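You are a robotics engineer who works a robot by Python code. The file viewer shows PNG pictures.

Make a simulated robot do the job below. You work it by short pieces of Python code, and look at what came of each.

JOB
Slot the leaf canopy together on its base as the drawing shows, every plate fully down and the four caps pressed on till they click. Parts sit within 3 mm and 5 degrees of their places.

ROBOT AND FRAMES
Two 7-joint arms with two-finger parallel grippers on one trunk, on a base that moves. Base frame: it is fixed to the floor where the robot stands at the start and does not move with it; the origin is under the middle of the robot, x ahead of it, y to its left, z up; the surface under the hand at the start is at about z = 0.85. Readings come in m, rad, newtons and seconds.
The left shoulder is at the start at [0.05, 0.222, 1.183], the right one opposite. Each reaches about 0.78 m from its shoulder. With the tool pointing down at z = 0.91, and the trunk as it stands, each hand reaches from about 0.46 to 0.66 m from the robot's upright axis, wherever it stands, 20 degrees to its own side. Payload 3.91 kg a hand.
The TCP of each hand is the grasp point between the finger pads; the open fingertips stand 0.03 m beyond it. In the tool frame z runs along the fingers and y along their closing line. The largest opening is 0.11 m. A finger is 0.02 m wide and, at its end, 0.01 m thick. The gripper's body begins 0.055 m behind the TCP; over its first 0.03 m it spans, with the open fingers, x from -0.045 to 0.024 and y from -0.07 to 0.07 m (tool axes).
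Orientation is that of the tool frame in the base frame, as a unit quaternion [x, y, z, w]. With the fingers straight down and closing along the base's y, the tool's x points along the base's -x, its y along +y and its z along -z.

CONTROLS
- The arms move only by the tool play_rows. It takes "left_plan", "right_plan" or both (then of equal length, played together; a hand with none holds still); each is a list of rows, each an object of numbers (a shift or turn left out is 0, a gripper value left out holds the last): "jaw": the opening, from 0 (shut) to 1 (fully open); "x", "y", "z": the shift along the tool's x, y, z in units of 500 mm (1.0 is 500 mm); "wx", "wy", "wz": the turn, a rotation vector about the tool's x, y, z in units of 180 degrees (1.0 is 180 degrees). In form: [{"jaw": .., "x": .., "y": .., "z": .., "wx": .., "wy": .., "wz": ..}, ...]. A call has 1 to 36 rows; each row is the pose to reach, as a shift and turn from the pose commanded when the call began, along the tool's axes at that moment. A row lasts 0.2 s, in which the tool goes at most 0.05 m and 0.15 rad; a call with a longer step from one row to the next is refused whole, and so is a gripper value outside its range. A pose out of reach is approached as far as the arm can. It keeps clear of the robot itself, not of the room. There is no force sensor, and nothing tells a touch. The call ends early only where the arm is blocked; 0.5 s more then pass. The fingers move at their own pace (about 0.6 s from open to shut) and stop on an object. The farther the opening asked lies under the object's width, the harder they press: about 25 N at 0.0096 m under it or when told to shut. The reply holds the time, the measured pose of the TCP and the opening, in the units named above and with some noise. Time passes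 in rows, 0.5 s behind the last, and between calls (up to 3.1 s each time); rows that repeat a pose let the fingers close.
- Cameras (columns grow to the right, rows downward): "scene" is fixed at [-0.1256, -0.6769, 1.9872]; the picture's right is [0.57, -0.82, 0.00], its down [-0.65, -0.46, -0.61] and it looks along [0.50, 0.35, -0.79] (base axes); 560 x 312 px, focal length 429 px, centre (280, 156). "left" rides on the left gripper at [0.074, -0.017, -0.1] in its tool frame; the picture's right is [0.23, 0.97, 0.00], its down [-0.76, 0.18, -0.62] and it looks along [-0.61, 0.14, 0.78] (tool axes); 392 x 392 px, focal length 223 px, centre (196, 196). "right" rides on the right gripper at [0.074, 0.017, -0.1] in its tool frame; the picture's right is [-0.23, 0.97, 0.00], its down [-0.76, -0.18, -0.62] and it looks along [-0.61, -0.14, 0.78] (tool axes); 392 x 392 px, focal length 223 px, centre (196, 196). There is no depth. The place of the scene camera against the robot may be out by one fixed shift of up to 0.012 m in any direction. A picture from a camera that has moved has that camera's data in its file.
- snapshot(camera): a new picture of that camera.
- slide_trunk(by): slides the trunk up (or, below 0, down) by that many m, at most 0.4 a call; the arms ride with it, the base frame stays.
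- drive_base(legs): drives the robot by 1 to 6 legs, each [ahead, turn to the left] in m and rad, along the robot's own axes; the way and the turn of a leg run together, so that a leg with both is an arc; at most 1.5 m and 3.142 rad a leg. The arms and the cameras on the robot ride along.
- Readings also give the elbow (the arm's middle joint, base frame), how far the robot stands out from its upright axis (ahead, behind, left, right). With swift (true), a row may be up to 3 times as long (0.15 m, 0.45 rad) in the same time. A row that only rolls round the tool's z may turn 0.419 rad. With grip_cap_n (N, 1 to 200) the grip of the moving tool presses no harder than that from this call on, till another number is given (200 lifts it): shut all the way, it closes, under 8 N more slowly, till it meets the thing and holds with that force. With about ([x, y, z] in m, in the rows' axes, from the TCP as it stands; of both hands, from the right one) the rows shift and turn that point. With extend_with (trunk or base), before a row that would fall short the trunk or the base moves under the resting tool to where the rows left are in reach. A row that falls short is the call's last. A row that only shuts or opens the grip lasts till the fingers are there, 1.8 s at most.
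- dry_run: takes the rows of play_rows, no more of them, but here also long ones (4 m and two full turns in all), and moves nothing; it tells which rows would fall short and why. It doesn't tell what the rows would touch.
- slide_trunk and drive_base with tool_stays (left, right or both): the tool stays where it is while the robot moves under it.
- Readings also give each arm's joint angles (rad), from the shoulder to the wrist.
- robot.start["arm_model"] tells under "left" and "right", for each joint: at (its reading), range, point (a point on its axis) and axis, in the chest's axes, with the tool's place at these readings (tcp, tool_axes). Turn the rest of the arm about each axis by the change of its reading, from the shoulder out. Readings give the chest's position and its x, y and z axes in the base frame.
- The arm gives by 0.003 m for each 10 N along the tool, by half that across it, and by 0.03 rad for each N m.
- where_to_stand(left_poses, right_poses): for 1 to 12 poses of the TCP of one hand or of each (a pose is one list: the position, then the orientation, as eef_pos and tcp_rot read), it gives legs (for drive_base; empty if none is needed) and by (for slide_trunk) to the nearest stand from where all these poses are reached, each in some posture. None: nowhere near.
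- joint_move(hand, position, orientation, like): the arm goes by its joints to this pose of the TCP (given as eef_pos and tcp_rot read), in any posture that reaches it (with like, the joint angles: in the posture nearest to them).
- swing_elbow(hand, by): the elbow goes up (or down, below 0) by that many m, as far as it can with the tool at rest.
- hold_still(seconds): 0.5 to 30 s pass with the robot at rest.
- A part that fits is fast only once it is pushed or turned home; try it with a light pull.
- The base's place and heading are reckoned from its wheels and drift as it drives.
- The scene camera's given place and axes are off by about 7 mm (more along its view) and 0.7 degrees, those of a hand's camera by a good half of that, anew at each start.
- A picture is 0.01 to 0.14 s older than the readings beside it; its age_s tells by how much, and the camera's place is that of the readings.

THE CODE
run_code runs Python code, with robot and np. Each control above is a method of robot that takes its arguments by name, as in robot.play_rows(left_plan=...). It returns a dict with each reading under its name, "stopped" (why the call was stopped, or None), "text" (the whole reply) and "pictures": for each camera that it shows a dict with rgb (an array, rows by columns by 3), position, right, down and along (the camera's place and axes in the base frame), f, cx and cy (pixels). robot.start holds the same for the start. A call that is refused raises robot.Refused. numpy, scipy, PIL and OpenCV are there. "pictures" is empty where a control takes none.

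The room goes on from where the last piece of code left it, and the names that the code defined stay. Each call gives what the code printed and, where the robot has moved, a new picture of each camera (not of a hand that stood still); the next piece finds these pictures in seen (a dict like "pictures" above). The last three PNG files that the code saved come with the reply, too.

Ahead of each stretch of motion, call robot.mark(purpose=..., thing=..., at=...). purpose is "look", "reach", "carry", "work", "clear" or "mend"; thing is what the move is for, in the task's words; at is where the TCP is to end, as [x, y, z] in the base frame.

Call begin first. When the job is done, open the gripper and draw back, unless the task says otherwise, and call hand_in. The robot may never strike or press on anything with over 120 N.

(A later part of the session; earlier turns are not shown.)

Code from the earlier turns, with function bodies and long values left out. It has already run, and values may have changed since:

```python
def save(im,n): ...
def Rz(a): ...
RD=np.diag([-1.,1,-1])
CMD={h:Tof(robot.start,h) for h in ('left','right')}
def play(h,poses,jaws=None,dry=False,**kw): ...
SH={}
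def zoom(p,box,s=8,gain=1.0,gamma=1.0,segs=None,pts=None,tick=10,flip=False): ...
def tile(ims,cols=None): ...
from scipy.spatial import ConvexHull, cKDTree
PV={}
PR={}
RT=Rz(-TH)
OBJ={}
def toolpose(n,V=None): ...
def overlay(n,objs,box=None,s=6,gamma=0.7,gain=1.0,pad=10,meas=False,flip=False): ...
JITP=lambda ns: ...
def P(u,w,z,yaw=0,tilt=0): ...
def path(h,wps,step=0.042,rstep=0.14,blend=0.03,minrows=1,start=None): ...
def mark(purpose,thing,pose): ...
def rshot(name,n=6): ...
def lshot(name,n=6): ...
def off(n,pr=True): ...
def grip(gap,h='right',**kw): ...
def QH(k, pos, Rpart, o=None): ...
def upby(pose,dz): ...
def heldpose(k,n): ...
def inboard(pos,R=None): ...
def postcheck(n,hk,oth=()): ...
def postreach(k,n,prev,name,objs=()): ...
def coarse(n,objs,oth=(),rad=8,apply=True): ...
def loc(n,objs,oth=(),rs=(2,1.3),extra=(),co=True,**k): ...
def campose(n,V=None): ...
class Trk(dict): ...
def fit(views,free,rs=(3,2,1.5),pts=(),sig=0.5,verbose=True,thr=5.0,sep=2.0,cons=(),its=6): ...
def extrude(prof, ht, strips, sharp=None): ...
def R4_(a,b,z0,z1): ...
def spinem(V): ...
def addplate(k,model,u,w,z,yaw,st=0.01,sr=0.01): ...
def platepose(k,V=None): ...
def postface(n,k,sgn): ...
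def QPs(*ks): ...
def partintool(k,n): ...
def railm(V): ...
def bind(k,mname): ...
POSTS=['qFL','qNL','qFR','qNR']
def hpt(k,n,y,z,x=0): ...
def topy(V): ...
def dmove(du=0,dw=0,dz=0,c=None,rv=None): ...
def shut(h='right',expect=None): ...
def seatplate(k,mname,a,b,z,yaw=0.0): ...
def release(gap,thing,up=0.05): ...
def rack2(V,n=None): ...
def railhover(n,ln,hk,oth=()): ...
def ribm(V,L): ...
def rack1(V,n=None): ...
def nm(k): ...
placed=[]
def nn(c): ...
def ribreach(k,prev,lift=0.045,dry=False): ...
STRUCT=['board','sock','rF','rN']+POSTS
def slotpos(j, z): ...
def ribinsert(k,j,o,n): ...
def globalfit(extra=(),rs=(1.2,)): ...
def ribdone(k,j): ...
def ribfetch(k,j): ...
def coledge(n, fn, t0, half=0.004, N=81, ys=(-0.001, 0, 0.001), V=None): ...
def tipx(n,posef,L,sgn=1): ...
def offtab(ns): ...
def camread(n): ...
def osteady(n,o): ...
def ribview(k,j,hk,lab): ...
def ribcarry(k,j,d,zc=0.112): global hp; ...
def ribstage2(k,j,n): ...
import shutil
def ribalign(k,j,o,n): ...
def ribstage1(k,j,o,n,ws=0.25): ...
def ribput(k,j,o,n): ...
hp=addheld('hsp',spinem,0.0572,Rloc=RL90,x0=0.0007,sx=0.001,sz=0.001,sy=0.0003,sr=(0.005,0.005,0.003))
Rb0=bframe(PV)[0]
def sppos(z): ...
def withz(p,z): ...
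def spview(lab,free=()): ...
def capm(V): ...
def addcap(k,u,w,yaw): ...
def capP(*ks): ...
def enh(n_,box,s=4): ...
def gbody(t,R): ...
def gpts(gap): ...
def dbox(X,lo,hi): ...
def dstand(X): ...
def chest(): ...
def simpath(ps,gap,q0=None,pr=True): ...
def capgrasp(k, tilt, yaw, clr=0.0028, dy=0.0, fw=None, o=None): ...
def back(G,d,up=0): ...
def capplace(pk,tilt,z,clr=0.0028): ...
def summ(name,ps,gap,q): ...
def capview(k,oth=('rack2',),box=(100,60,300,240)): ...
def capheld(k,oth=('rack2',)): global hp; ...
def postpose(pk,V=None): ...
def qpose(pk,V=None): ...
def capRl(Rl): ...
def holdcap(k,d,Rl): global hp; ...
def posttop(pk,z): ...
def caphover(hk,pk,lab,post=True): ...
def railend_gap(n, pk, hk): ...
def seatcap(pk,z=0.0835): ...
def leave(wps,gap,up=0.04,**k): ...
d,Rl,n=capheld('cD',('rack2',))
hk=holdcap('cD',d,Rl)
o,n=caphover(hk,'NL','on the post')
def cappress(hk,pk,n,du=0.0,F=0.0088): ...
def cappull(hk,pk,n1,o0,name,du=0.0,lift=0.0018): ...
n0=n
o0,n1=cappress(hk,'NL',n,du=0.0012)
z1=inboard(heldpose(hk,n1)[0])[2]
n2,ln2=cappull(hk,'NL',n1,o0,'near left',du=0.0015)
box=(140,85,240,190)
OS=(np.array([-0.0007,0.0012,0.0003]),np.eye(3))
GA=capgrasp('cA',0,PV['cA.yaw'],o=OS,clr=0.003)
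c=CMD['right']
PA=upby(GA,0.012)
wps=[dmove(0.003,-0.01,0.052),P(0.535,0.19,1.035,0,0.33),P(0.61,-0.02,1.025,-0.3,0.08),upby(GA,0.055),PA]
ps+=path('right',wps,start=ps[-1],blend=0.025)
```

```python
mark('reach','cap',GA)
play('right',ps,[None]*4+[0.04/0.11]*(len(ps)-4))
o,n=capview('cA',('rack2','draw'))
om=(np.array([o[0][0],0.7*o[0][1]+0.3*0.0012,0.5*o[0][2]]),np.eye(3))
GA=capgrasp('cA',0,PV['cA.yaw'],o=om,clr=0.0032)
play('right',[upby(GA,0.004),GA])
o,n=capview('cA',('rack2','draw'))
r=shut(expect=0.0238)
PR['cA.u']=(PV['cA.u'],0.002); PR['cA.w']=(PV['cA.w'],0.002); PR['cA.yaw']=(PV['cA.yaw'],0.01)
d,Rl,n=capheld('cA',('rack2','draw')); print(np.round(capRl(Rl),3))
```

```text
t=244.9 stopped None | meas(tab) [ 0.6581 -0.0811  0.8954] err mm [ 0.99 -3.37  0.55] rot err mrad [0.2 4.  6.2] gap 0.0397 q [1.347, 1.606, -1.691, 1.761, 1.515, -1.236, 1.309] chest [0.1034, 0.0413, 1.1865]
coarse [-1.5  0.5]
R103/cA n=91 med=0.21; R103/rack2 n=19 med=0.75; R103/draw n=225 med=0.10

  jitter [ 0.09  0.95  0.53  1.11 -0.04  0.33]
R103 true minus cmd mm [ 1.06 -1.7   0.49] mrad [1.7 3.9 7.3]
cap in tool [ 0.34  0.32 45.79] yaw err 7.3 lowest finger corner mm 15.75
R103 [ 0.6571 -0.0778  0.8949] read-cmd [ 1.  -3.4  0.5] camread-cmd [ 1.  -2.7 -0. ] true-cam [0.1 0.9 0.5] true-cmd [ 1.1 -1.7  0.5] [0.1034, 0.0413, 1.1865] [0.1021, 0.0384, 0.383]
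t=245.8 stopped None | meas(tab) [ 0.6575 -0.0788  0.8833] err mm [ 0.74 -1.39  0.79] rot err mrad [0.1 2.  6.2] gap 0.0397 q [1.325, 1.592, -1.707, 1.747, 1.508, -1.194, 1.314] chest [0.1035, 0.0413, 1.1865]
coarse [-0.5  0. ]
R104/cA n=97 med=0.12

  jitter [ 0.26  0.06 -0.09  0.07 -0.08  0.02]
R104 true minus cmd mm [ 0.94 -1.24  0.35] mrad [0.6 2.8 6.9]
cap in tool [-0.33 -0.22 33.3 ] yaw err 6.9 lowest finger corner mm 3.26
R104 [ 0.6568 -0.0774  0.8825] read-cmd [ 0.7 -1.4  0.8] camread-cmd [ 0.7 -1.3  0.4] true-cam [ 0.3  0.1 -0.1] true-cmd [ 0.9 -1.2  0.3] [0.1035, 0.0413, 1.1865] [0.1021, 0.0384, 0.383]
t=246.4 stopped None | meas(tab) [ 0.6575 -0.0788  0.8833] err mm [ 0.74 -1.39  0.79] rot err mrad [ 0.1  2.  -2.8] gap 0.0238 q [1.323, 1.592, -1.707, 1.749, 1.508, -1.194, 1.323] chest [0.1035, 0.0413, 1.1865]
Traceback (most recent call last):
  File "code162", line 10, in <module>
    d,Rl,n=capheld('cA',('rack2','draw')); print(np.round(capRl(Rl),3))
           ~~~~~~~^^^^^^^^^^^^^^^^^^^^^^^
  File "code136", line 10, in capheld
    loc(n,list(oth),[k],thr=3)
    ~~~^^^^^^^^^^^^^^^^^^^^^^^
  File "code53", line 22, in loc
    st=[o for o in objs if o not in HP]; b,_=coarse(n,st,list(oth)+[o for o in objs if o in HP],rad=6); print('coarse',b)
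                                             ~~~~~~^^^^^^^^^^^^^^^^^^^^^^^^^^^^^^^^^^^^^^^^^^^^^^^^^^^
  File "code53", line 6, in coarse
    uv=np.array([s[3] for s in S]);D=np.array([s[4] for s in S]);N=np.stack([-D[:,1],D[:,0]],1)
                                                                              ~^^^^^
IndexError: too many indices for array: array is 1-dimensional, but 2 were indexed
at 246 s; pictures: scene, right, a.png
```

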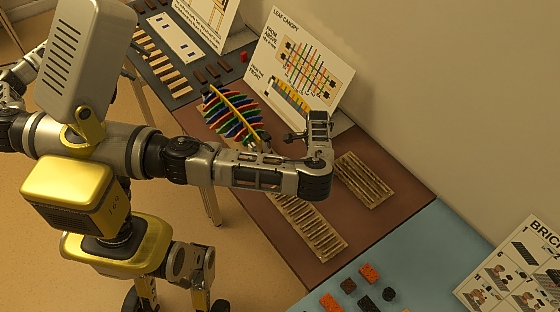

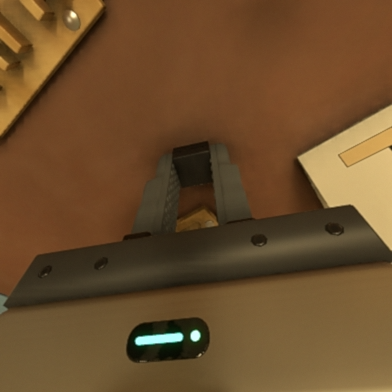

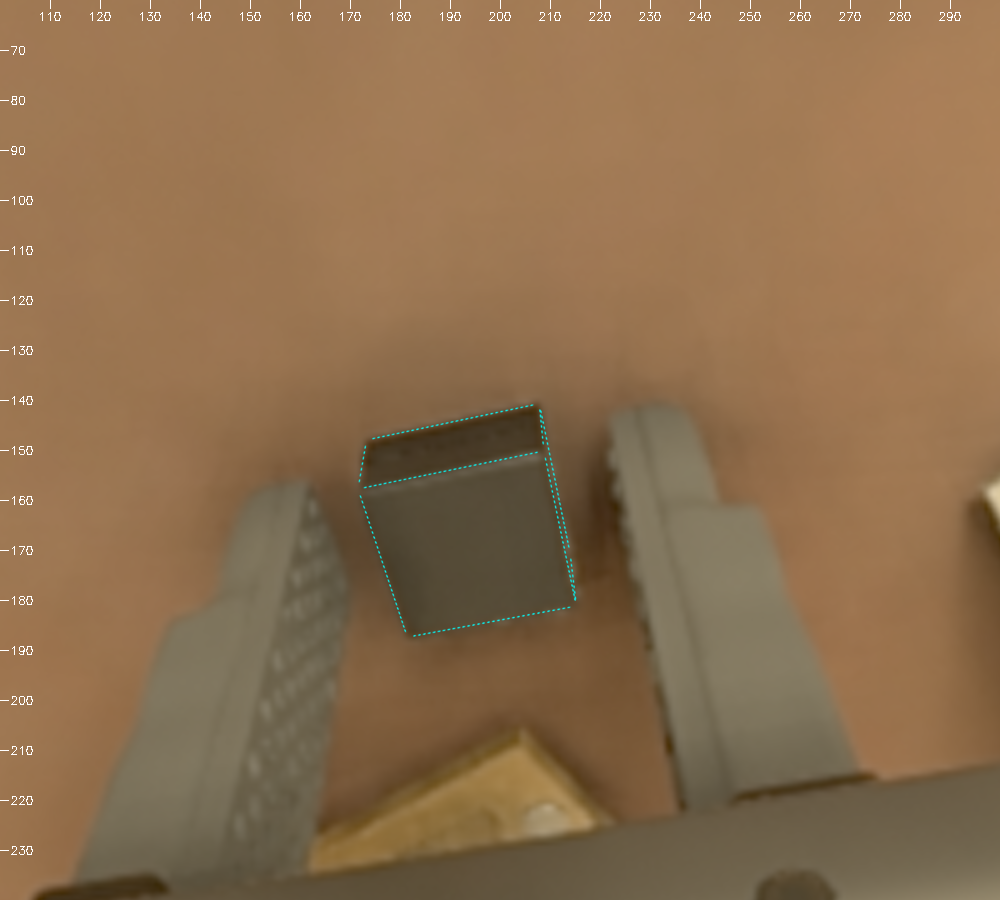

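```python
n='R105'; print(n in SH)
for a,b in zip(JITP([n]),JITP(['R104'])): PV[a]=PV[b]
fit({n:(['cA'],[])},capP('cA'),rs=(2.5,1.5,1.2),thr=3)
t,R=toolpose(n); cp=np.array([PV['cA.u'],PV['cA.w'],PV['zt']]); d=R.T@(cp-t); Rl=R.T@Rz(PV['cA.yaw']); print(d*1000,np.round(Rl,3))
Rl=RD.copy()
hk=holdcap('cA',d,Rl); PR[hk+'.z']=(d[2],0.0004)
OP=(np.array([0.0,0.001,0.0005]),np.eye(3))
H=QH(hk,posttop('NR',0.093),Rb0,OP); c=CMD['right']
ps=[upby(c,0.008)]; ps+=path('right',[dmove(-0.005,-0.002,0.06),P(0.565,-0.035,1.005,-0.15,0),(H[0]+RT.T@np.array([0,-0.012,0.026]),H[1]),upby(H,0.008)],start=ps[-1],blend=0.025,step=0.04)+[H]
simpath(ps,0.024)
r=play('right',ps,dry=True)
if 'every row is in reach' not in r['text']: raise RuntimeError
# clearance of gripper and cap to the finished parts along the way
S_=np.concatenate([np.concatenate([e[:,0]+(e[:,1]-e[:,0])*t for t in np.linspace(0,1,12)]) for e in [OBJ[k](PV,None)[0] for k in ('ssp','kFR','sG84','sO112','qFR','rF')]]); tr=cKDTree(S_)
print(np.round([tr.query((gpts(0.024)@R.T+p)@RT.T)[0].min()*1000 for p,R in ps]))
```

```text
True
R105/cA n=71 med=0.09
cA.u=658.27(0.12), cA.w=-78.98(0.20), cA.yaw=-426.76(8.64)
[-0.4448 -0.0697 33.2829] [[-1.     0.003  0.003]
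 [ 0.003  1.    -0.001]
 [-0.003 -0.001 -1.   ]]
tcp | wall stand armstand table rack canopy ikerr | q
[ 0.657 -0.077  0.891] [179  48 111  11  30  23   0] [ 1.33  1.6  -1.69  1.77  1.51 -1.22  1.33]
[ 0.655 -0.078  0.908] [181  55 121  29  34  30   0] [ 1.36  1.63 -1.66  1.79  1.51 -1.27  1.33]
[ 0.646 -0.076  0.942] [190  72 144  63  62  47   0] [ 1.41  1.67 -1.6   1.86  1.53 -1.38  1.33]
[ 0.622 -0.064  0.964] [217  98 175  85  96  50   0] [ 1.44  1.7  -1.56  1.98  1.54 -1.45  1.34]
[ 0.595 -0.05   0.984] [246 129 207 104 129  44   0] [ 1.46  1.72 -1.52  2.1   1.56 -1.51  1.35]
[ 0.568 -0.034  1.001] [275 161 241 122 162  32   0] [ 1.49  1.71 -1.48  2.2   1.59 -1.57  1.38]
[ 0.545 -0.009  1.008] [301 187 266 129 191  11   0] [ 1.51  1.65 -1.46  2.28  1.6  -1.6   1.45]
[0.523 0.019 1.012] [324 208 286 132 219   3   0] [ 1.52  1.56 -1.45  2.33  1.61 -1.62  1.54]
[0.51  0.041 1.007] [338 217 293 127 235  -2   0] [ 1.51  1.47 -1.46  2.35  1.6  -1.61  1.61]
[0.51  0.048 0.996] [338 212 286 117 234 -13   0] [ 1.49  1.44 -1.48  2.34  1.57 -1.58  1.63]
[0.51  0.048 0.988] [338 208 281 109 231 -21   0] [ 1.47  1.44 -1.5   2.34  1.54 -1.56  1.63]
11 every row is in reach
[39. 51. 80. 80. 58. 46. 29. 19. 17.  8.  6.]
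at 246 s; pictures: scene
```

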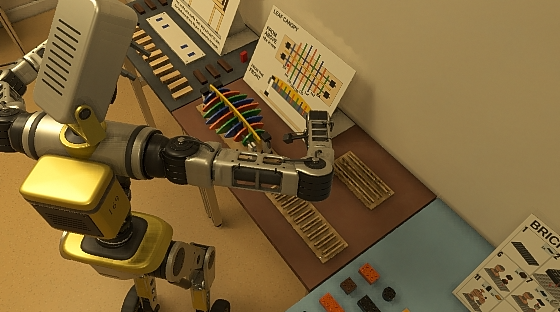

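```python
mark('carry','cap to the near right post',upby(H,-0.01))
play('right',ps)
o,n=caphover(hk,'NR','hover')
```

```text
t=249.0 stopped None | meas(tab) [0.5089 0.047  0.9878] err mm [-1.39 -0.5  -0.34] rot err mrad [-6.2  1.  -1.8] gap 0.0239 q [1.501, 1.445, -1.532, 2.344, 1.543, -1.559, 1.632] chest [0.1035, 0.0413, 1.1862]
coarse [0.5 0. ]
R106/board n=185 med=0.18; R106/sock n=91 med=0.14; R106/rF n=19 med=0.29; R106/rN n=176 med=0.17; R106/qNR n=21 med=0.54; R106/sG84 n=27 med=0.52; R106/sO112 n=146 med=0.33; R106/sB144 n=220 med=0.33; R106/sG170b n=212 med=0.24; R106/ssp n=220 med=0.16; R106/kFR n=31 med=0.31; R106/hcA n=76 med=0.14
hcA.x=-0.54(0.20), hcA.y=0.01(0.16), hcA.z=33.15(0.33), hcA.rx=0.09(2.98), hcA.ry=-0.19(4.80), hcA.rz=-0.06(2.95)
  jitter [-0.08 -0.45  0.3  -0.84 -0.75  1.28]
R106 true minus cmd mm [-0.6  -1.05 -0.41] mrad [-4.7 -0.8  1. ]
L60/board n=155 med=0.38; L60/sock n=96 med=0.18; L60/qFL n=64 med=0.17; L60/qNL n=74 med=0.16; L60/qFR n=5 med=0.24; L60/qNR n=27 med=0.21

  jitter [-0.02 -0.35 -0.27 -0.16  1.07 -0.62]
L60 true minus cmd mm [-0.76 -1.34 -0.34] mrad [-0.4  0.3 -0.8]
R106 true minus cmd mm [-0.54 -1.02 -0.46] mrad [-4.7 -0.6  1.1]
hover cap minus post (u,w,z above base) [-0.97 -0.45 93.16] rot [-4.8 -0.8  1.1] post top [ -25.59 -143.62   89.  ] in hand [-0.52  0.01 33.17  0.08 -0.21 -0.06]
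R106 [0.5102 0.0475 0.9881] read-cmd [-1.4 -0.5 -0.3] camread-cmd [-0.5 -0.6 -0.7] true-cam [-0.  -0.4  0.3] true-cmd [-0.5 -1.  -0.5] [0.1035, 0.0413, 1.1862] [0.1021, 0.0384, 0.383]
at 249 s; pictures: scene, right, a.png
```

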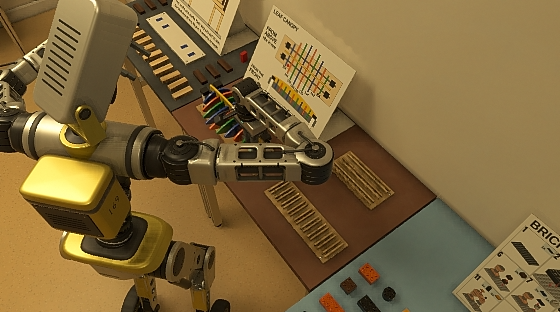

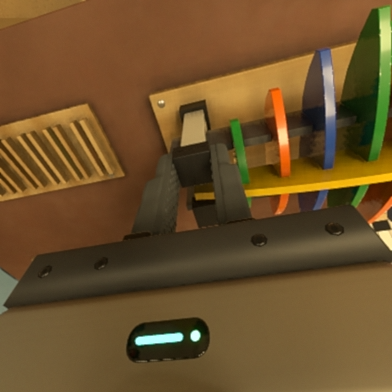

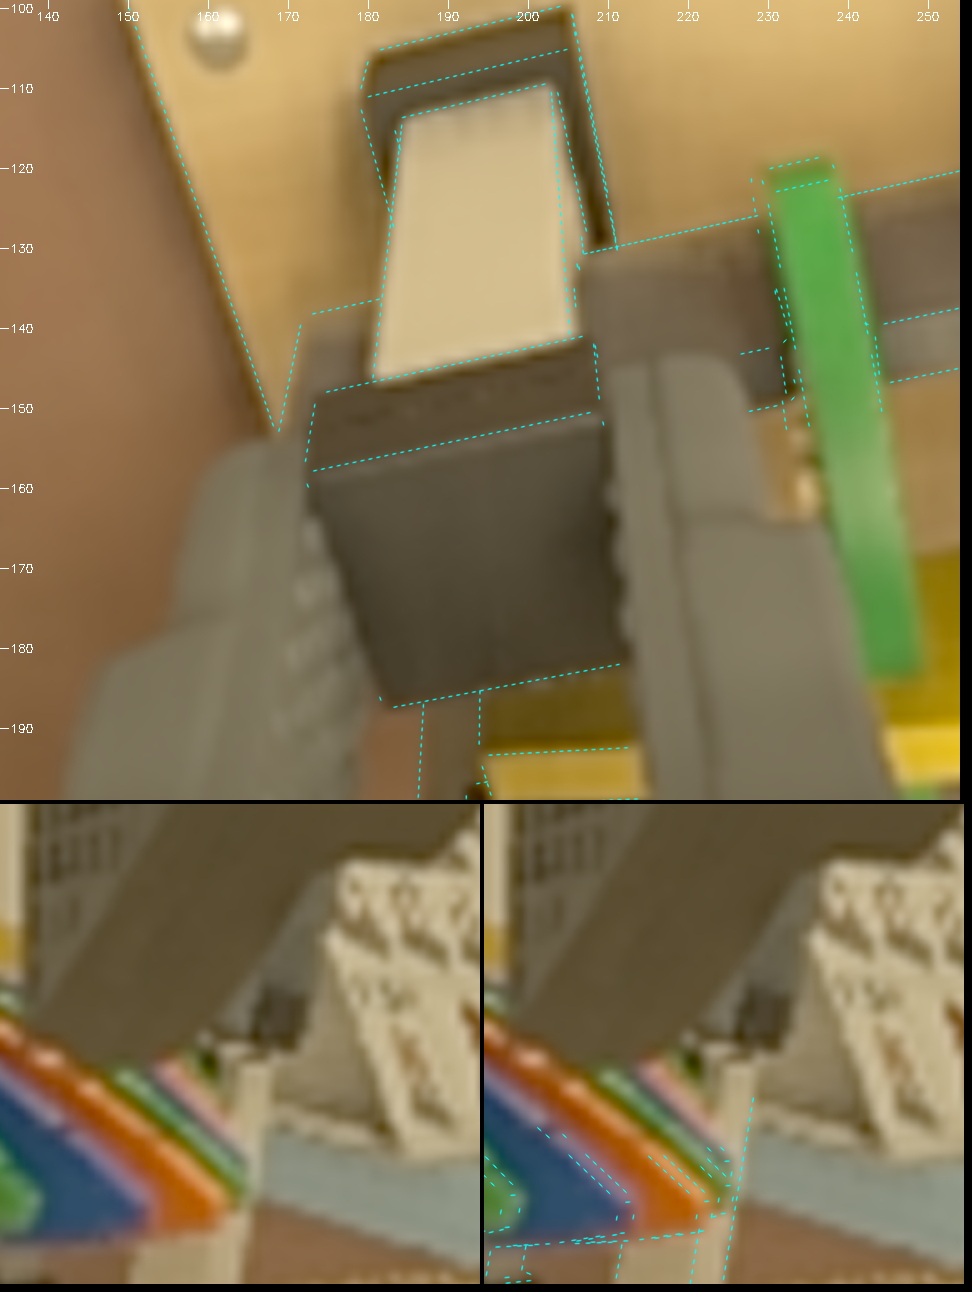

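```python
mark('work','cap pressed onto the near right post',dmove(0.0004,0.0006,-0.0097))
r=play('right',[dmove(0.0004,0.0006,-0.0015),dmove(0.0004,0.0006,-0.0045),dmove(0.0004,0.0006,-0.0077)])
o,n=caphover(hk,'NR','on the post')
```

```text
t=249.9 stopped None | meas(tab) [0.5109 0.0475 0.9816] err mm [ 0.26 -0.6   1.16] rot err mrad [-6.2  1.  -1.8] gap 0.0239 q [1.484, 1.443, -1.543, 2.337, 1.522, -1.539, 1.628] chest [0.1036, 0.0413, 1.1862]
coarse [1. 0.]
R107/board n=192 med=0.27; R107/sock n=94 med=0.12; R107/rF n=25 med=0.44; R107/rN n=194 med=0.20; R107/qNR n=17 med=0.07; R107/sG84 n=26 med=0.47; R107/sO112 n=152 med=0.39; R107/sB144 n=222 med=0.33; R107/sG170b n=190 med=0.29; R107/ssp n=225 med=0.18; R107/kFR n=30 med=0.37; R107/hcA n=76 med=0.18
hcA.x=-0.57(0.20), hcA.y=-0.02(0.16), hcA.z=33.08(0.33), hcA.rx=0.09(2.98), hcA.ry=-0.16(4.81), hcA.rz=-0.08(2.94)
  jitter [-0.27 -0.43 -0.28 -1.2  -1.12  1.6 ]
R107 true minus cmd mm [ 0.34 -1.39  0.17] mrad [-4.5  0.5  1.3]
L61/board n=154 med=0.33; L61/sock n=94 med=0.19; L61/qFL n=65 med=0.22; L61/qNL n=73 med=0.17; L61/qFR n=4 med=0.14; L61/qNR n=25 med=0.11

  jitter [ 0.03 -0.57 -0.27 -0.2   1.21 -0.44]
L61 true minus cmd mm [-0.59 -1.58 -0.5 ] mrad [-0.6  0.6 -0.6]
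R107 true minus cmd mm [ 0.38 -1.38  0.15] mrad [-4.5  0.7  1.3]
on the post cap minus post (u,w,z above base) [ 0.58 -0.4  86.14] rot [-4.6  0.5  1.4] post top [ -25.83 -143.44   89.  ] in hand [-0.56 -0.02 33.09  0.09 -0.15 -0.09]
R107 [0.5106 0.0481 0.9804] read-cmd [ 0.3 -0.6  1.2] camread-cmd [ 0.6 -1.   0.5] true-cam [-0.2 -0.4 -0.3] true-cmd [ 0.4 -1.4  0.2] [0.1036, 0.0413, 1.1862] [0.1021, 0.0384, 0.383]
at 250 s; pictures: scene, right, a.png
```

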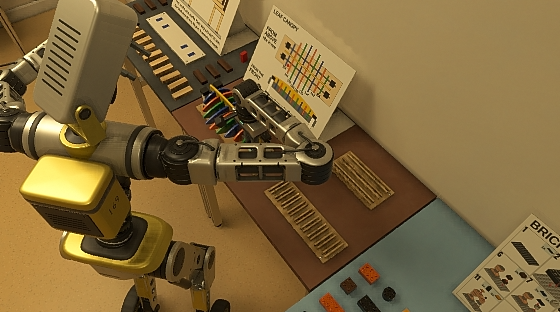

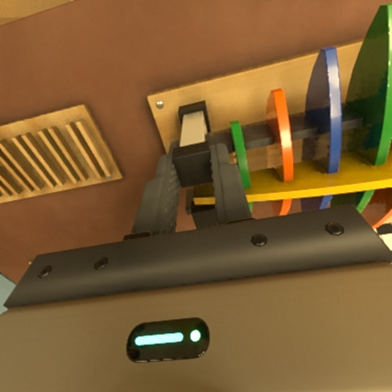

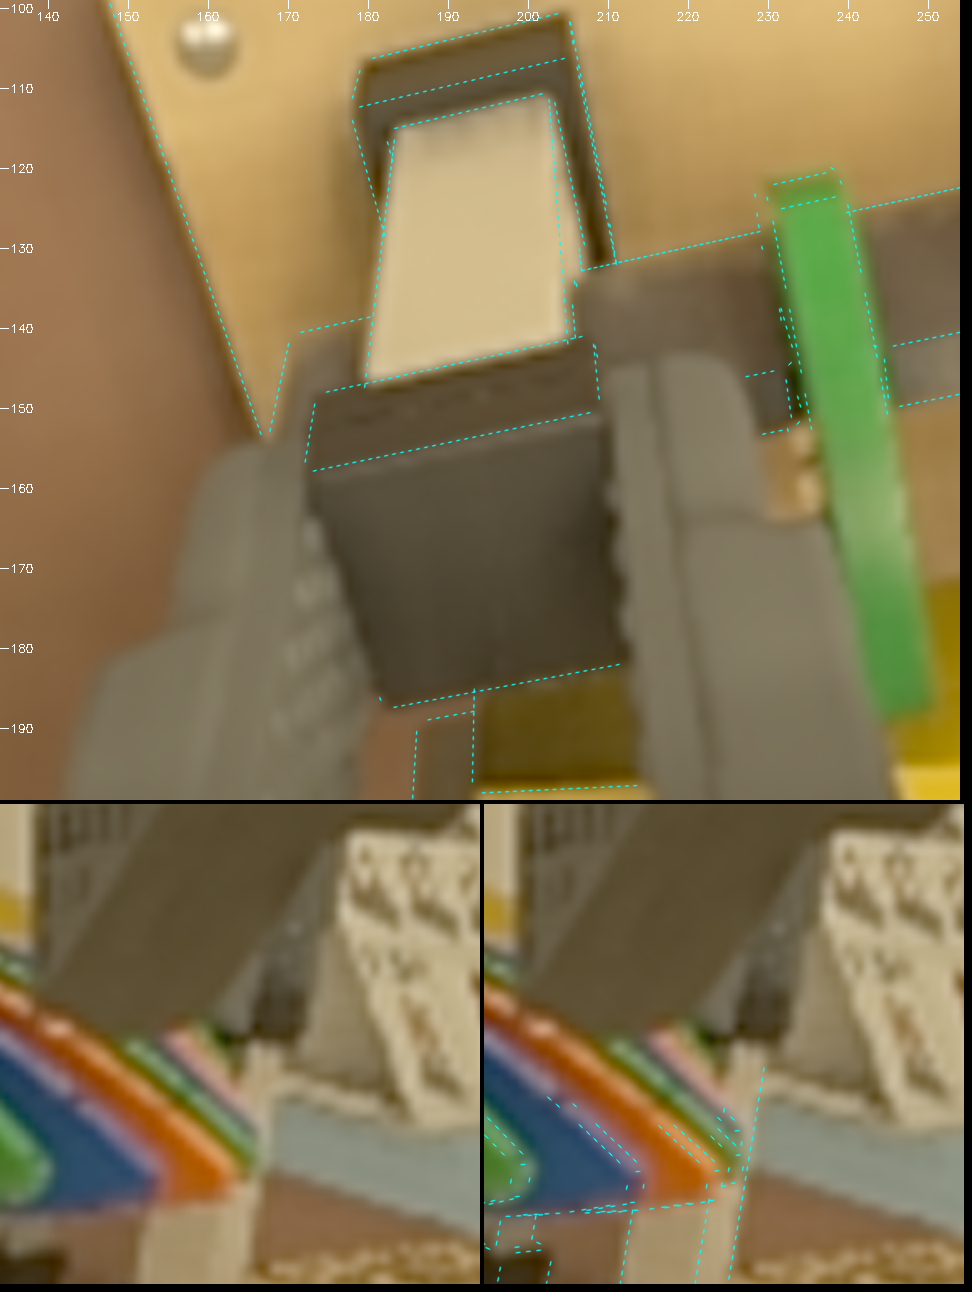

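```python
n0=n; print('before',railend_gap(n0,'NR',hk))
o0,n1=cappress(hk,'NR',n,du=-0.0003,F=0.0095)
z1=inboard(heldpose(hk,n1)[0])[2]
if z1>84.5: raise RuntimeError('cap high')
n2,ln2=cappull(hk,'NR',n1,o0,'near right',du=0.0,lift=0.002)
box=(160,105,250,165)
save(tile([overlay(m,STRUCT+placed+[hk],box,s=8,gamma=0.5) for m in (n0,n1,n2)],1),'a.png')
def edges(m):
    pos,Rr=heldpose(hk,m); tq=posttop('NR',0); c0=np.array([tq[0],tq[1],pos[2]])
    f1=lambda t,y: c0+Rb0@np.array([-0.003,0.020+y,t]); f2=lambda t,y: c0+Rb0@np.array([0.003,0.0265+y,t])
    return [round(coledge(m,f1,-0.031,half=0.008,ys=(-0.004,-0.002,0,0.002,0.004))[0]*1000,2),round(coledge(m,f2,-0.002,half=0.007,ys=(-0.0003,0,0.0003))[0]*1000,2)]
for m in (n0,n1,n2): print(m,inboard(heldpose(hk,m)[0])[2],'rail bottom / top under cap',edges(m))
```

```text
before (np.float64(-31.01), np.float64(34.8))
t=250.9 stopped None | meas(tab) [0.5113 0.0481 0.9779] err mm [ 0.99 -0.02  9.6 ] rot err mrad [-3.6 -2.6  0.2] gap 0.0239 q [1.47, 1.438, -1.545, 2.33, 1.51, -1.529, 1.625] chest [0.1006, 0.0417, 1.1869]
coarse [1. 0.]
R108/board n=196 med=0.35; R108/sock n=97 med=0.16; R108/rF n=24 med=0.28; R108/rN n=188 med=0.30; R108/qNR n=19 med=0.50; R108/sG84 n=23 med=0.58; R108/sO112 n=151 med=0.34; R108/sB144 n=223 med=0.38; R108/sG170b n=132 med=0.26; R108/ssp n=228 med=0.16; R108/kFR n=28 med=0.50; R108/hcA n=76 med=0.15
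hcA.x=-0.62(0.20), hcA.y=0.02(0.16), hcA.z=33.08(0.33), hcA.rx=0.23(2.98), hcA.ry=0.52(4.82), hcA.rz=-0.29(2.95)
  jitter [-0.16 -0.82  0.06 -0.07 -0.89  2.24]
R108 true minus cmd mm [ 0.68 -0.85  9.3 ] mrad [-2.8 -3.1  2.5]
L62/board n=154 med=0.31; L62/sock n=95 med=0.19; L62/qFL n=66 med=0.18; L62/qNL n=73 med=0.16; L62/qFR n=3 med=0.50; L62/qNR n=27 med=0.28

  jitter [-0.32  0.38 -0.46  0.01  1.07 -1.53]
L62 true minus cmd mm [-1.33 -1.83 -0.01] mrad [-0.4  0.4 -1.3]
R108 true minus cmd mm [ 0.72 -0.83  9.28] mrad [-2.8 -3.   2.5]
pressed cap minus post (u,w,z above base) [ 0.78  0.24 83.13] rot [-3.  -2.5  2.7] post top [ -25.83 -143.44   89.  ] in hand [-0.61  0.02 33.09  0.23  0.49 -0.27]
R108 [0.5103 0.0481 0.9683] read-cmd [ 1.  -0.   9.6] camread-cmd [ 0.8 -0.   9.2] true-cam [-0.1 -0.8  0. ] true-cmd [ 0.7 -0.8  9.3] [0.1006, 0.0417, 1.1869] [0.1021, 0.0383, 0.383]
t=251.6 stopped None | meas(tab) [0.5116 0.0478 0.9783] err mm [ 1.22 -0.36 -1.13] rot err mrad [ 0.   0.  -1.8] gap 0.0239 q [1.471, 1.443, -1.539, 2.337, 1.515, -1.531, 1.627] chest [0.1032, 0.0412, 1.1851]
coarse [0.5 0. ]
R109/board n=196 med=0.11; R109/sock n=95 med=0.12; R109/hcA n=76 med=0.13
hcA.x=-0.49(0.21), hcA.y=-0.03(0.16), hcA.z=33.15(0.34), hcA.rx=0.18(2.98), hcA.ry=0.22(4.82), hcA.rz=-0.30(2.95)
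  jitter [-0.04 -0.35 -0.04  0.03  0.18 -0.07]
R109 true minus cmd mm [ 1.21 -1.03 -1.52] mrad [ 0.3  0.1 -0.4]
L63/board n=154 med=0.27; L63/sock n=96 med=0.19

  jitter [-0.72 -0.47 -0.89  0.54  1.61 -1.01]
L63 true minus cmd mm [-0.13 -1.89 -0.14] mrad [-0.2  1.4 -0.8]
R108 cap [ -25.17 -143.25   83.07] true-cmd z 9.28 rail edge under cap (np.float64(-28.66), np.float64(18.5))
R109 cap [ -24.78 -143.35   83.39] true-cmd z -1.52 rail edge under cap (np.float64(-28.6), np.float64(14.0))
unloaded true-cmd z 0.15
R109 [0.5103 0.0481 0.9794] read-cmd [ 1.2 -0.4 -1.1] camread-cmd [ 1.2 -0.7 -1.5] true-cam [-0.  -0.3 -0. ] true-cmd [ 1.2 -1.  -1.5] [0.1032, 0.0412, 1.1851] [0.1021, 0.0384, 0.383]
R107 86.08 rail bottom / top under cap [np.float64(-31.15), np.float64(-3.6)]
R108 83.07 rail bottom / top under cap [np.float64(-28.67), np.float64(0.06)]
R109 83.39 rail bottom / top under cap [np.float64(-28.45), np.float64(0.39)]
at 252 s; pictures: scene, a.png
```

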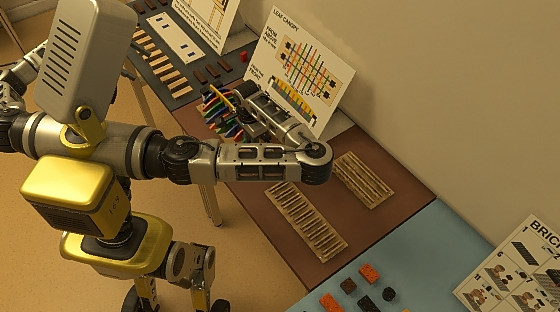

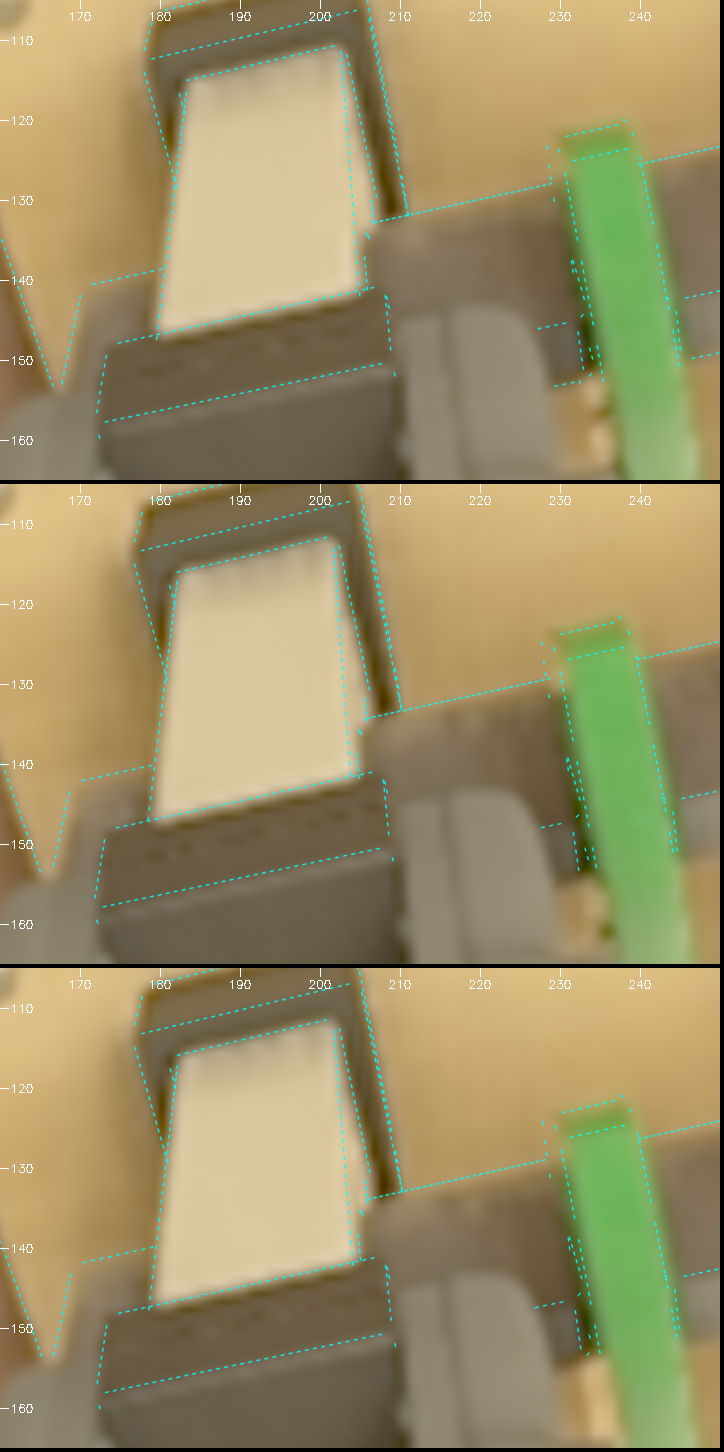

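```python
mark('work','light pull on the near right cap',dmove(-0.0005,0,0.0016))
play('right',[dmove(-0.0005,0,0.0016)])
n=nn('R'); rshot(n,14); SH[n]['margin']=0.0006
o=loc(n,['board','sock','draw',hk],[q for q in STRUCT+placed if q not in ('board','sock')],extra=hp,thr=3); offtab([n])
for m in (n0,n1,n2,n): print(m,inboard(heldpose(hk,m)[0]),'rail bottom / top under cap',edges(m))
save(tile([overlay(m,STRUCT+placed+[hk],box,s=8,gamma=0.5) for m in (n1,n)],1),'a.png')
```

```text
t=252.1 stopped None | meas(tab) [0.5102 0.0469 0.9805] err mm [ 0.34 -1.27 -0.53] rot err mrad [ 2.3 -1.6 -1.8] gap 0.0239 q [1.477, 1.449, -1.534, 2.342, 1.52, -1.536, 1.625] chest [0.1031, 0.0413, 1.1855]
coarse [ 0.  -0.5]
R110/board n=195 med=0.09; R110/sock n=93 med=0.10; R110/hcA n=76 med=0.15
hcA.x=-0.52(0.21), hcA.y=0.03(0.16), hcA.z=33.13(0.34), hcA.rx=0.24(2.98), hcA.ry=0.24(4.81), hcA.rz=-0.26(2.94)
  jitter [ 0.54 -0.14  0.24 -0.2  -0.07 -0.21]
R110 true minus cmd mm [ 1.05 -1.75 -0.43] mrad [ 2.7 -1.2 -0. ]
R110 [0.5098 0.0481 0.981 ] read-cmd [ 0.3 -1.3 -0.5] camread-cmd [ 0.5 -1.6 -0.7] true-cam [ 0.5 -0.1  0.2] true-cmd [ 1.  -1.7 -0.4] [0.1031, 0.0413, 1.1855] [0.1021, 0.0384, 0.383]
R107 [ -25.29 -143.8    86.1 ] rail bottom / top under cap [np.float64(-31.17), np.float64(-3.62)]
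R108 [ -25.14 -143.2    83.09] rail bottom / top under cap [np.float64(-28.69), np.float64(0.04)]
R109 [ -24.74 -143.29   83.41] rail bottom / top under cap [np.float64(-28.47), np.float64(0.37)]
R110 [ -25.36 -143.93   86.1 ] rail bottom / top under cap [np.float64(-29.56), np.float64(0.31)]
at 252 s; pictures: scene, a.png
```

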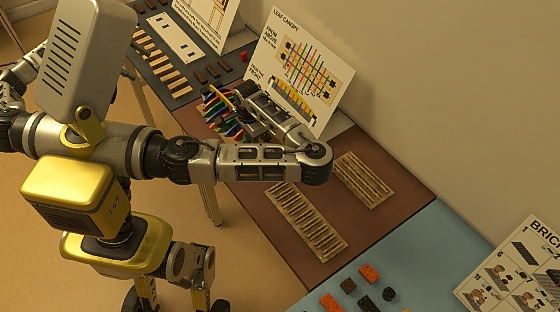

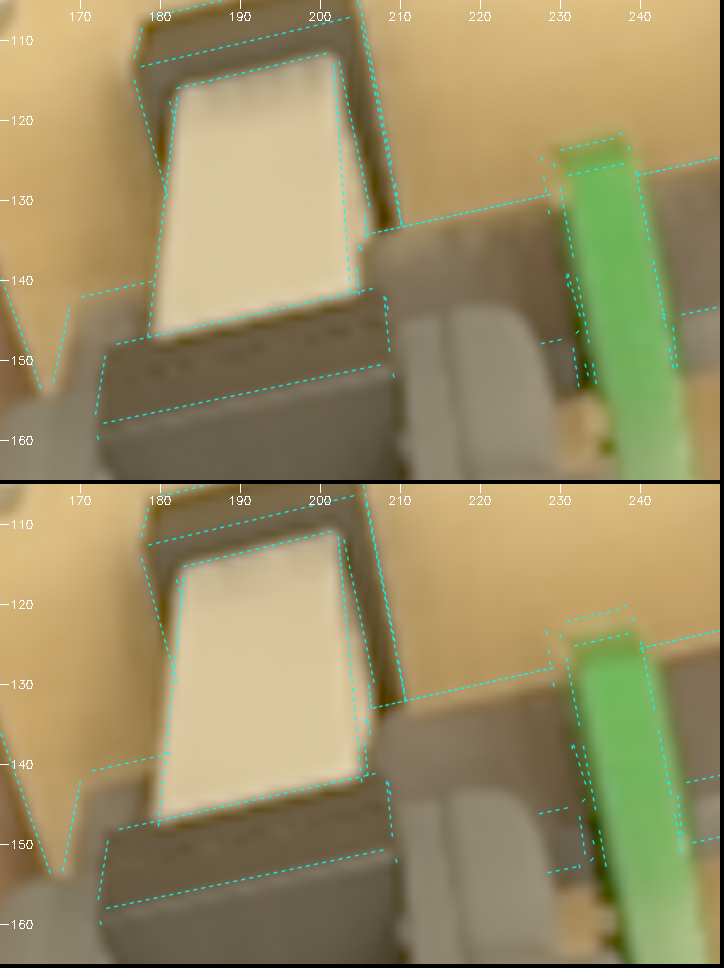

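```python
mark('work','near right cap and its post back down',dmove(0,0,-0.005))
r=play('right',[dmove(-0.0002,0.0002,-0.003),dmove(-0.0004,0.0002,-0.0052)])
n=nn('R'); rshot(n,12); SH[n]['margin']=0.0006
o=loc(n,['board','sock',hk],[q for q in STRUCT+placed if q not in ('board','sock')],extra=hp,thr=3)
z=inboard(heldpose(hk,n)[0]); print('cap',z)
if z[2]>84.2: raise RuntimeError('corner high')
seatcap('NR')
c=CMD['right']
E=P(0.515,0.02,1.085,0.45,0.15)
ps=[upby(c,0.014),upby(c,0.04)]; ps+=path('right',[E],start=ps[-1])
simpath(ps,0.06); r=play('right',ps,dry=True)
if 'every row is in reach' not in r['text']: raise RuntimeError
mark('clear','cap',E)
r=grip(0.031)
if r['right_finger_gap']<0.029: raise RuntimeError('not open')
play('right',ps,[None,None]+[0.06/0.11]*(len(ps)-2))
```

```text
t=252.9 stopped None | meas(tab) [0.5104 0.0475 0.9785] err mm [ 0.95 -0.87  2.67] rot err mrad [ 0.3 -2.   0.2] gap 0.0239 q [1.466, 1.443, -1.538, 2.34, 1.508, -1.529, 1.63] chest [0.1017, 0.0416, 1.187]
coarse [0. 0.]
R111/board n=195 med=0.12; R111/sock n=94 med=0.11; R111/hcA n=75 med=0.13
hcA.x=-0.49(0.21), hcA.y=-0.00(0.17), hcA.z=33.15(0.34), hcA.rx=0.17(2.98), hcA.ry=0.20(4.81), hcA.rz=-0.25(2.95)
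  jitter [ 0.15 -0.27 -0.07  0.01  0.11 -0.49]
R111 true minus cmd mm [ 1.2  -1.48  2.17] mrad [ 0.7 -3.1  0.1]
cap [ -25.58 -143.56   83.49]
tcp | wall stand armstand table rack canopy ikerr | q
[0.509 0.048 0.99 ] [338 209 283 110 223 -19   0] [ 1.49  1.44 -1.52  2.34  1.55 -1.56  1.63]
[0.509 0.048 1.016] [338 222 298 136 236   7   0] [ 1.55  1.44 -1.47  2.34  1.62 -1.63  1.63]
[0.51  0.045 1.025] [338 224 306 145 236  16   0] [ 1.57  1.45 -1.45  2.35  1.63 -1.65  1.57]
[0.512 0.037 1.043] [338 227 321 162 240  33   0] [ 1.61  1.49 -1.41  2.37  1.66 -1.69  1.44]
[0.513 0.03  1.061] [338 231 336 180 246  51   0] [ 1.65  1.52 -1.37  2.39  1.68 -1.72  1.31]
[0.514 0.023 1.079] [338 234 351 198 253  69   0] [ 1.69  1.56 -1.33  2.4   1.71 -1.75  1.17]
[0.515 0.02  1.085] [339 236 356 204 257  75   0] [ 1.7   1.57 -1.32  2.41  1.72 -1.76  1.12]
7 every row is in reach
t=253.5 stopped None | meas(tab) [0.5104 0.0472 0.9757] err mm [ 0.93 -1.09 -0.13] rot err mrad [ 0.7 -3.9 -1.8] gap 0.0309 q [1.463, 1.445, -1.541, 2.34, 1.503, -1.524, 1.63] chest [0.102, 0.0416, 1.1868]
t=255.3 stopped None | meas(tab) [0.5151 0.0187 1.0867] err mm [ 0.07 -1.31  1.7 ] rot err mrad [-3.8  2.4  1. ] gap 0.0601 q [1.674, 1.571, -1.278, 2.405, 1.731, -1.773, 1.117] chest [0.102, 0.0415, 1.1868]
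at 255 s; pictures: scene, right
```

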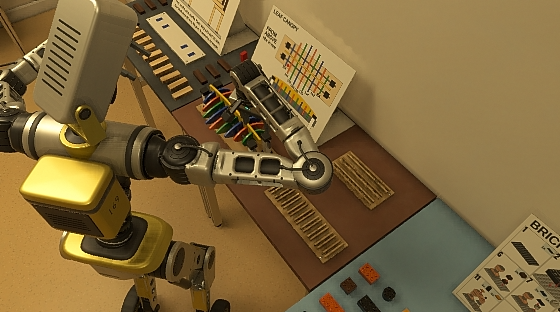

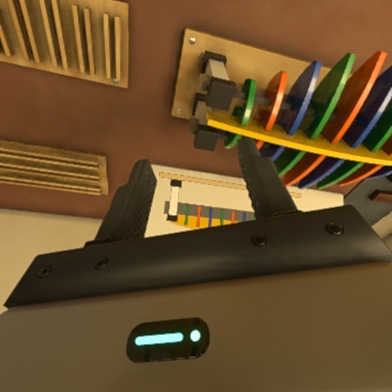

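```python
nR=nn('R'); nL=nn('L'); rshot(nR,24); lshot(nL,24); SH[nR]['margin']=0.002
ALL=STRUCT+placed
loc(nR,['board','sock','draw','rack1','rack2'],[q for q in ALL if q not in ('board','sock')],thr=3)
loc(nL,['board','sock'],[q for q in ALL if q not in ('board','sock')],co=False)
ribs=[k for k in placed if k[0]=='s' and k!='ssp']; caps=[k for k in placed if k[0]=='k']
for k in ribs+['ssp','rF','rN']: PR[k+'.z']=(PR[k+'.z'][0],0.002)
free=JITP([nR,nL])+QPs(*(ribs+['ssp','rF','rN']+POSTS))+[k+s for k in caps for s in ('.a','.b','.z')]
sd=fit({nR:(ALL+['draw','rack1','rack2'],[]),nL:(ALL,[])},free,rs=(2.5,1.8,1.2),thr=3,verbose=0)
for k in POSTS+['rF','rN']+ribs+['ssp']: print(k,np.round([PV[q]*1000 for q in QPs(k)],1),'sd z',round(sd[k+'.z']*1000,2))
for k in caps: print(k,np.round([PV[k+s]*1000 for s in ('.a','.b','.z')],1),'sd z',round(sd[k+'.z']*1000,2))
save(tile([zoom(SH[nR],(170,20,392,200),s=5,gamma=0.65),overlay(nR,ALL,(170,20,392,200),s=5,gamma=0.65)],1),'a.png')
save(tile([zoom(SH[nL],(85,65,240,180),s=7,gamma=0.7,flip=True),overlay(nL,ALL,(85,65,240,180),s=7,gamma=0.7,flip=True)],1),'b.png')
```

```text
coarse [0.5 0.5]
R112/board n=150 med=0.17; R112/sock n=63 med=0.14; R112/draw n=154 med=0.17; R112/rack1 n=715 med=0.17; R112/rack2 n=251 med=0.21

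  jitter [ 0.34 -0.39  0.08 -0.2   1.11 -2.11]
R112 true minus cmd mm [ 1.26 -2.07  1.25] mrad [-4.   2.8 -1.1]
L64/board n=153 med=0.25; L64/sock n=95 med=0.19

  jitter [-0.71 -0.47 -0.87  0.35  1.62 -0.83]
L64 true minus cmd mm [-0.33 -1.97 -0.12] mrad [-0.4  1.3 -0.5]
qFL [ 0.1  0.1  0.2 -0.6  0.2  1.6] sd z 0.74
qNL [ 0.   0.   0.5  0.3 -0.4 -3.4] sd z 0.74
qFR [ 0.2 -0.1  0.1  3.   0.1  0.6] sd z 0.87
qNR [-0.1  0.1  0.1 -3.1  0.5 -5.2] sd z 0.87
rF [26.  -0.3 53.4  0.8  0.1 -0.4] sd z 0.54
rN [-25.8   0.4  53.1  -0.8  -0.5  -1. ] sd z 0.53
sG84 [   0.4 -111.    57.5    4.   -12.2   -2.8] sd z 1.11
sO112 [  0.2 -83.3  57.5  -0.4  -9.9  -0.8] sd z 1.27
sB144 [  0.1 -55.4  57.7   2.9 -14.   -1.8] sd z 1.02
sG170b [  0.3 -27.2  57.3   1.7 -13.2  -1.8] sd z 0.71
sO186 [  0.1   0.7  57.5   2.  -16.1  -1.4] sd z 0.58
sB184 [ -0.2  28.7  57.4   1.8 -16.2  -1.5] sd z 0.55
sG170a [ -0.6  55.8  57.8  -1.1 -12.2  -0.1] sd z 0.48
sO144 [-0.2 84.  56.9 -0.5 -2.4 -0.9] sd z 0.46
sB104 [  0.4 111.8  57.3  -0.3  -0.2  -0.1] sd z 0.83
ssp [ 0.6  0.5 80.8  0.5 -2.5  1.3] sd z 0.4
kFL [ 0.1  0.1 83.7] sd z 0.74
kFR [ 0.  -0.  83.6] sd z 0.87
kNL [ 0. -0. 84.] sd z 0.74
kNR [ 0.1 -0.1 83.6] sd z 0.87
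at 255 s; pictures: a.png, b.png
```

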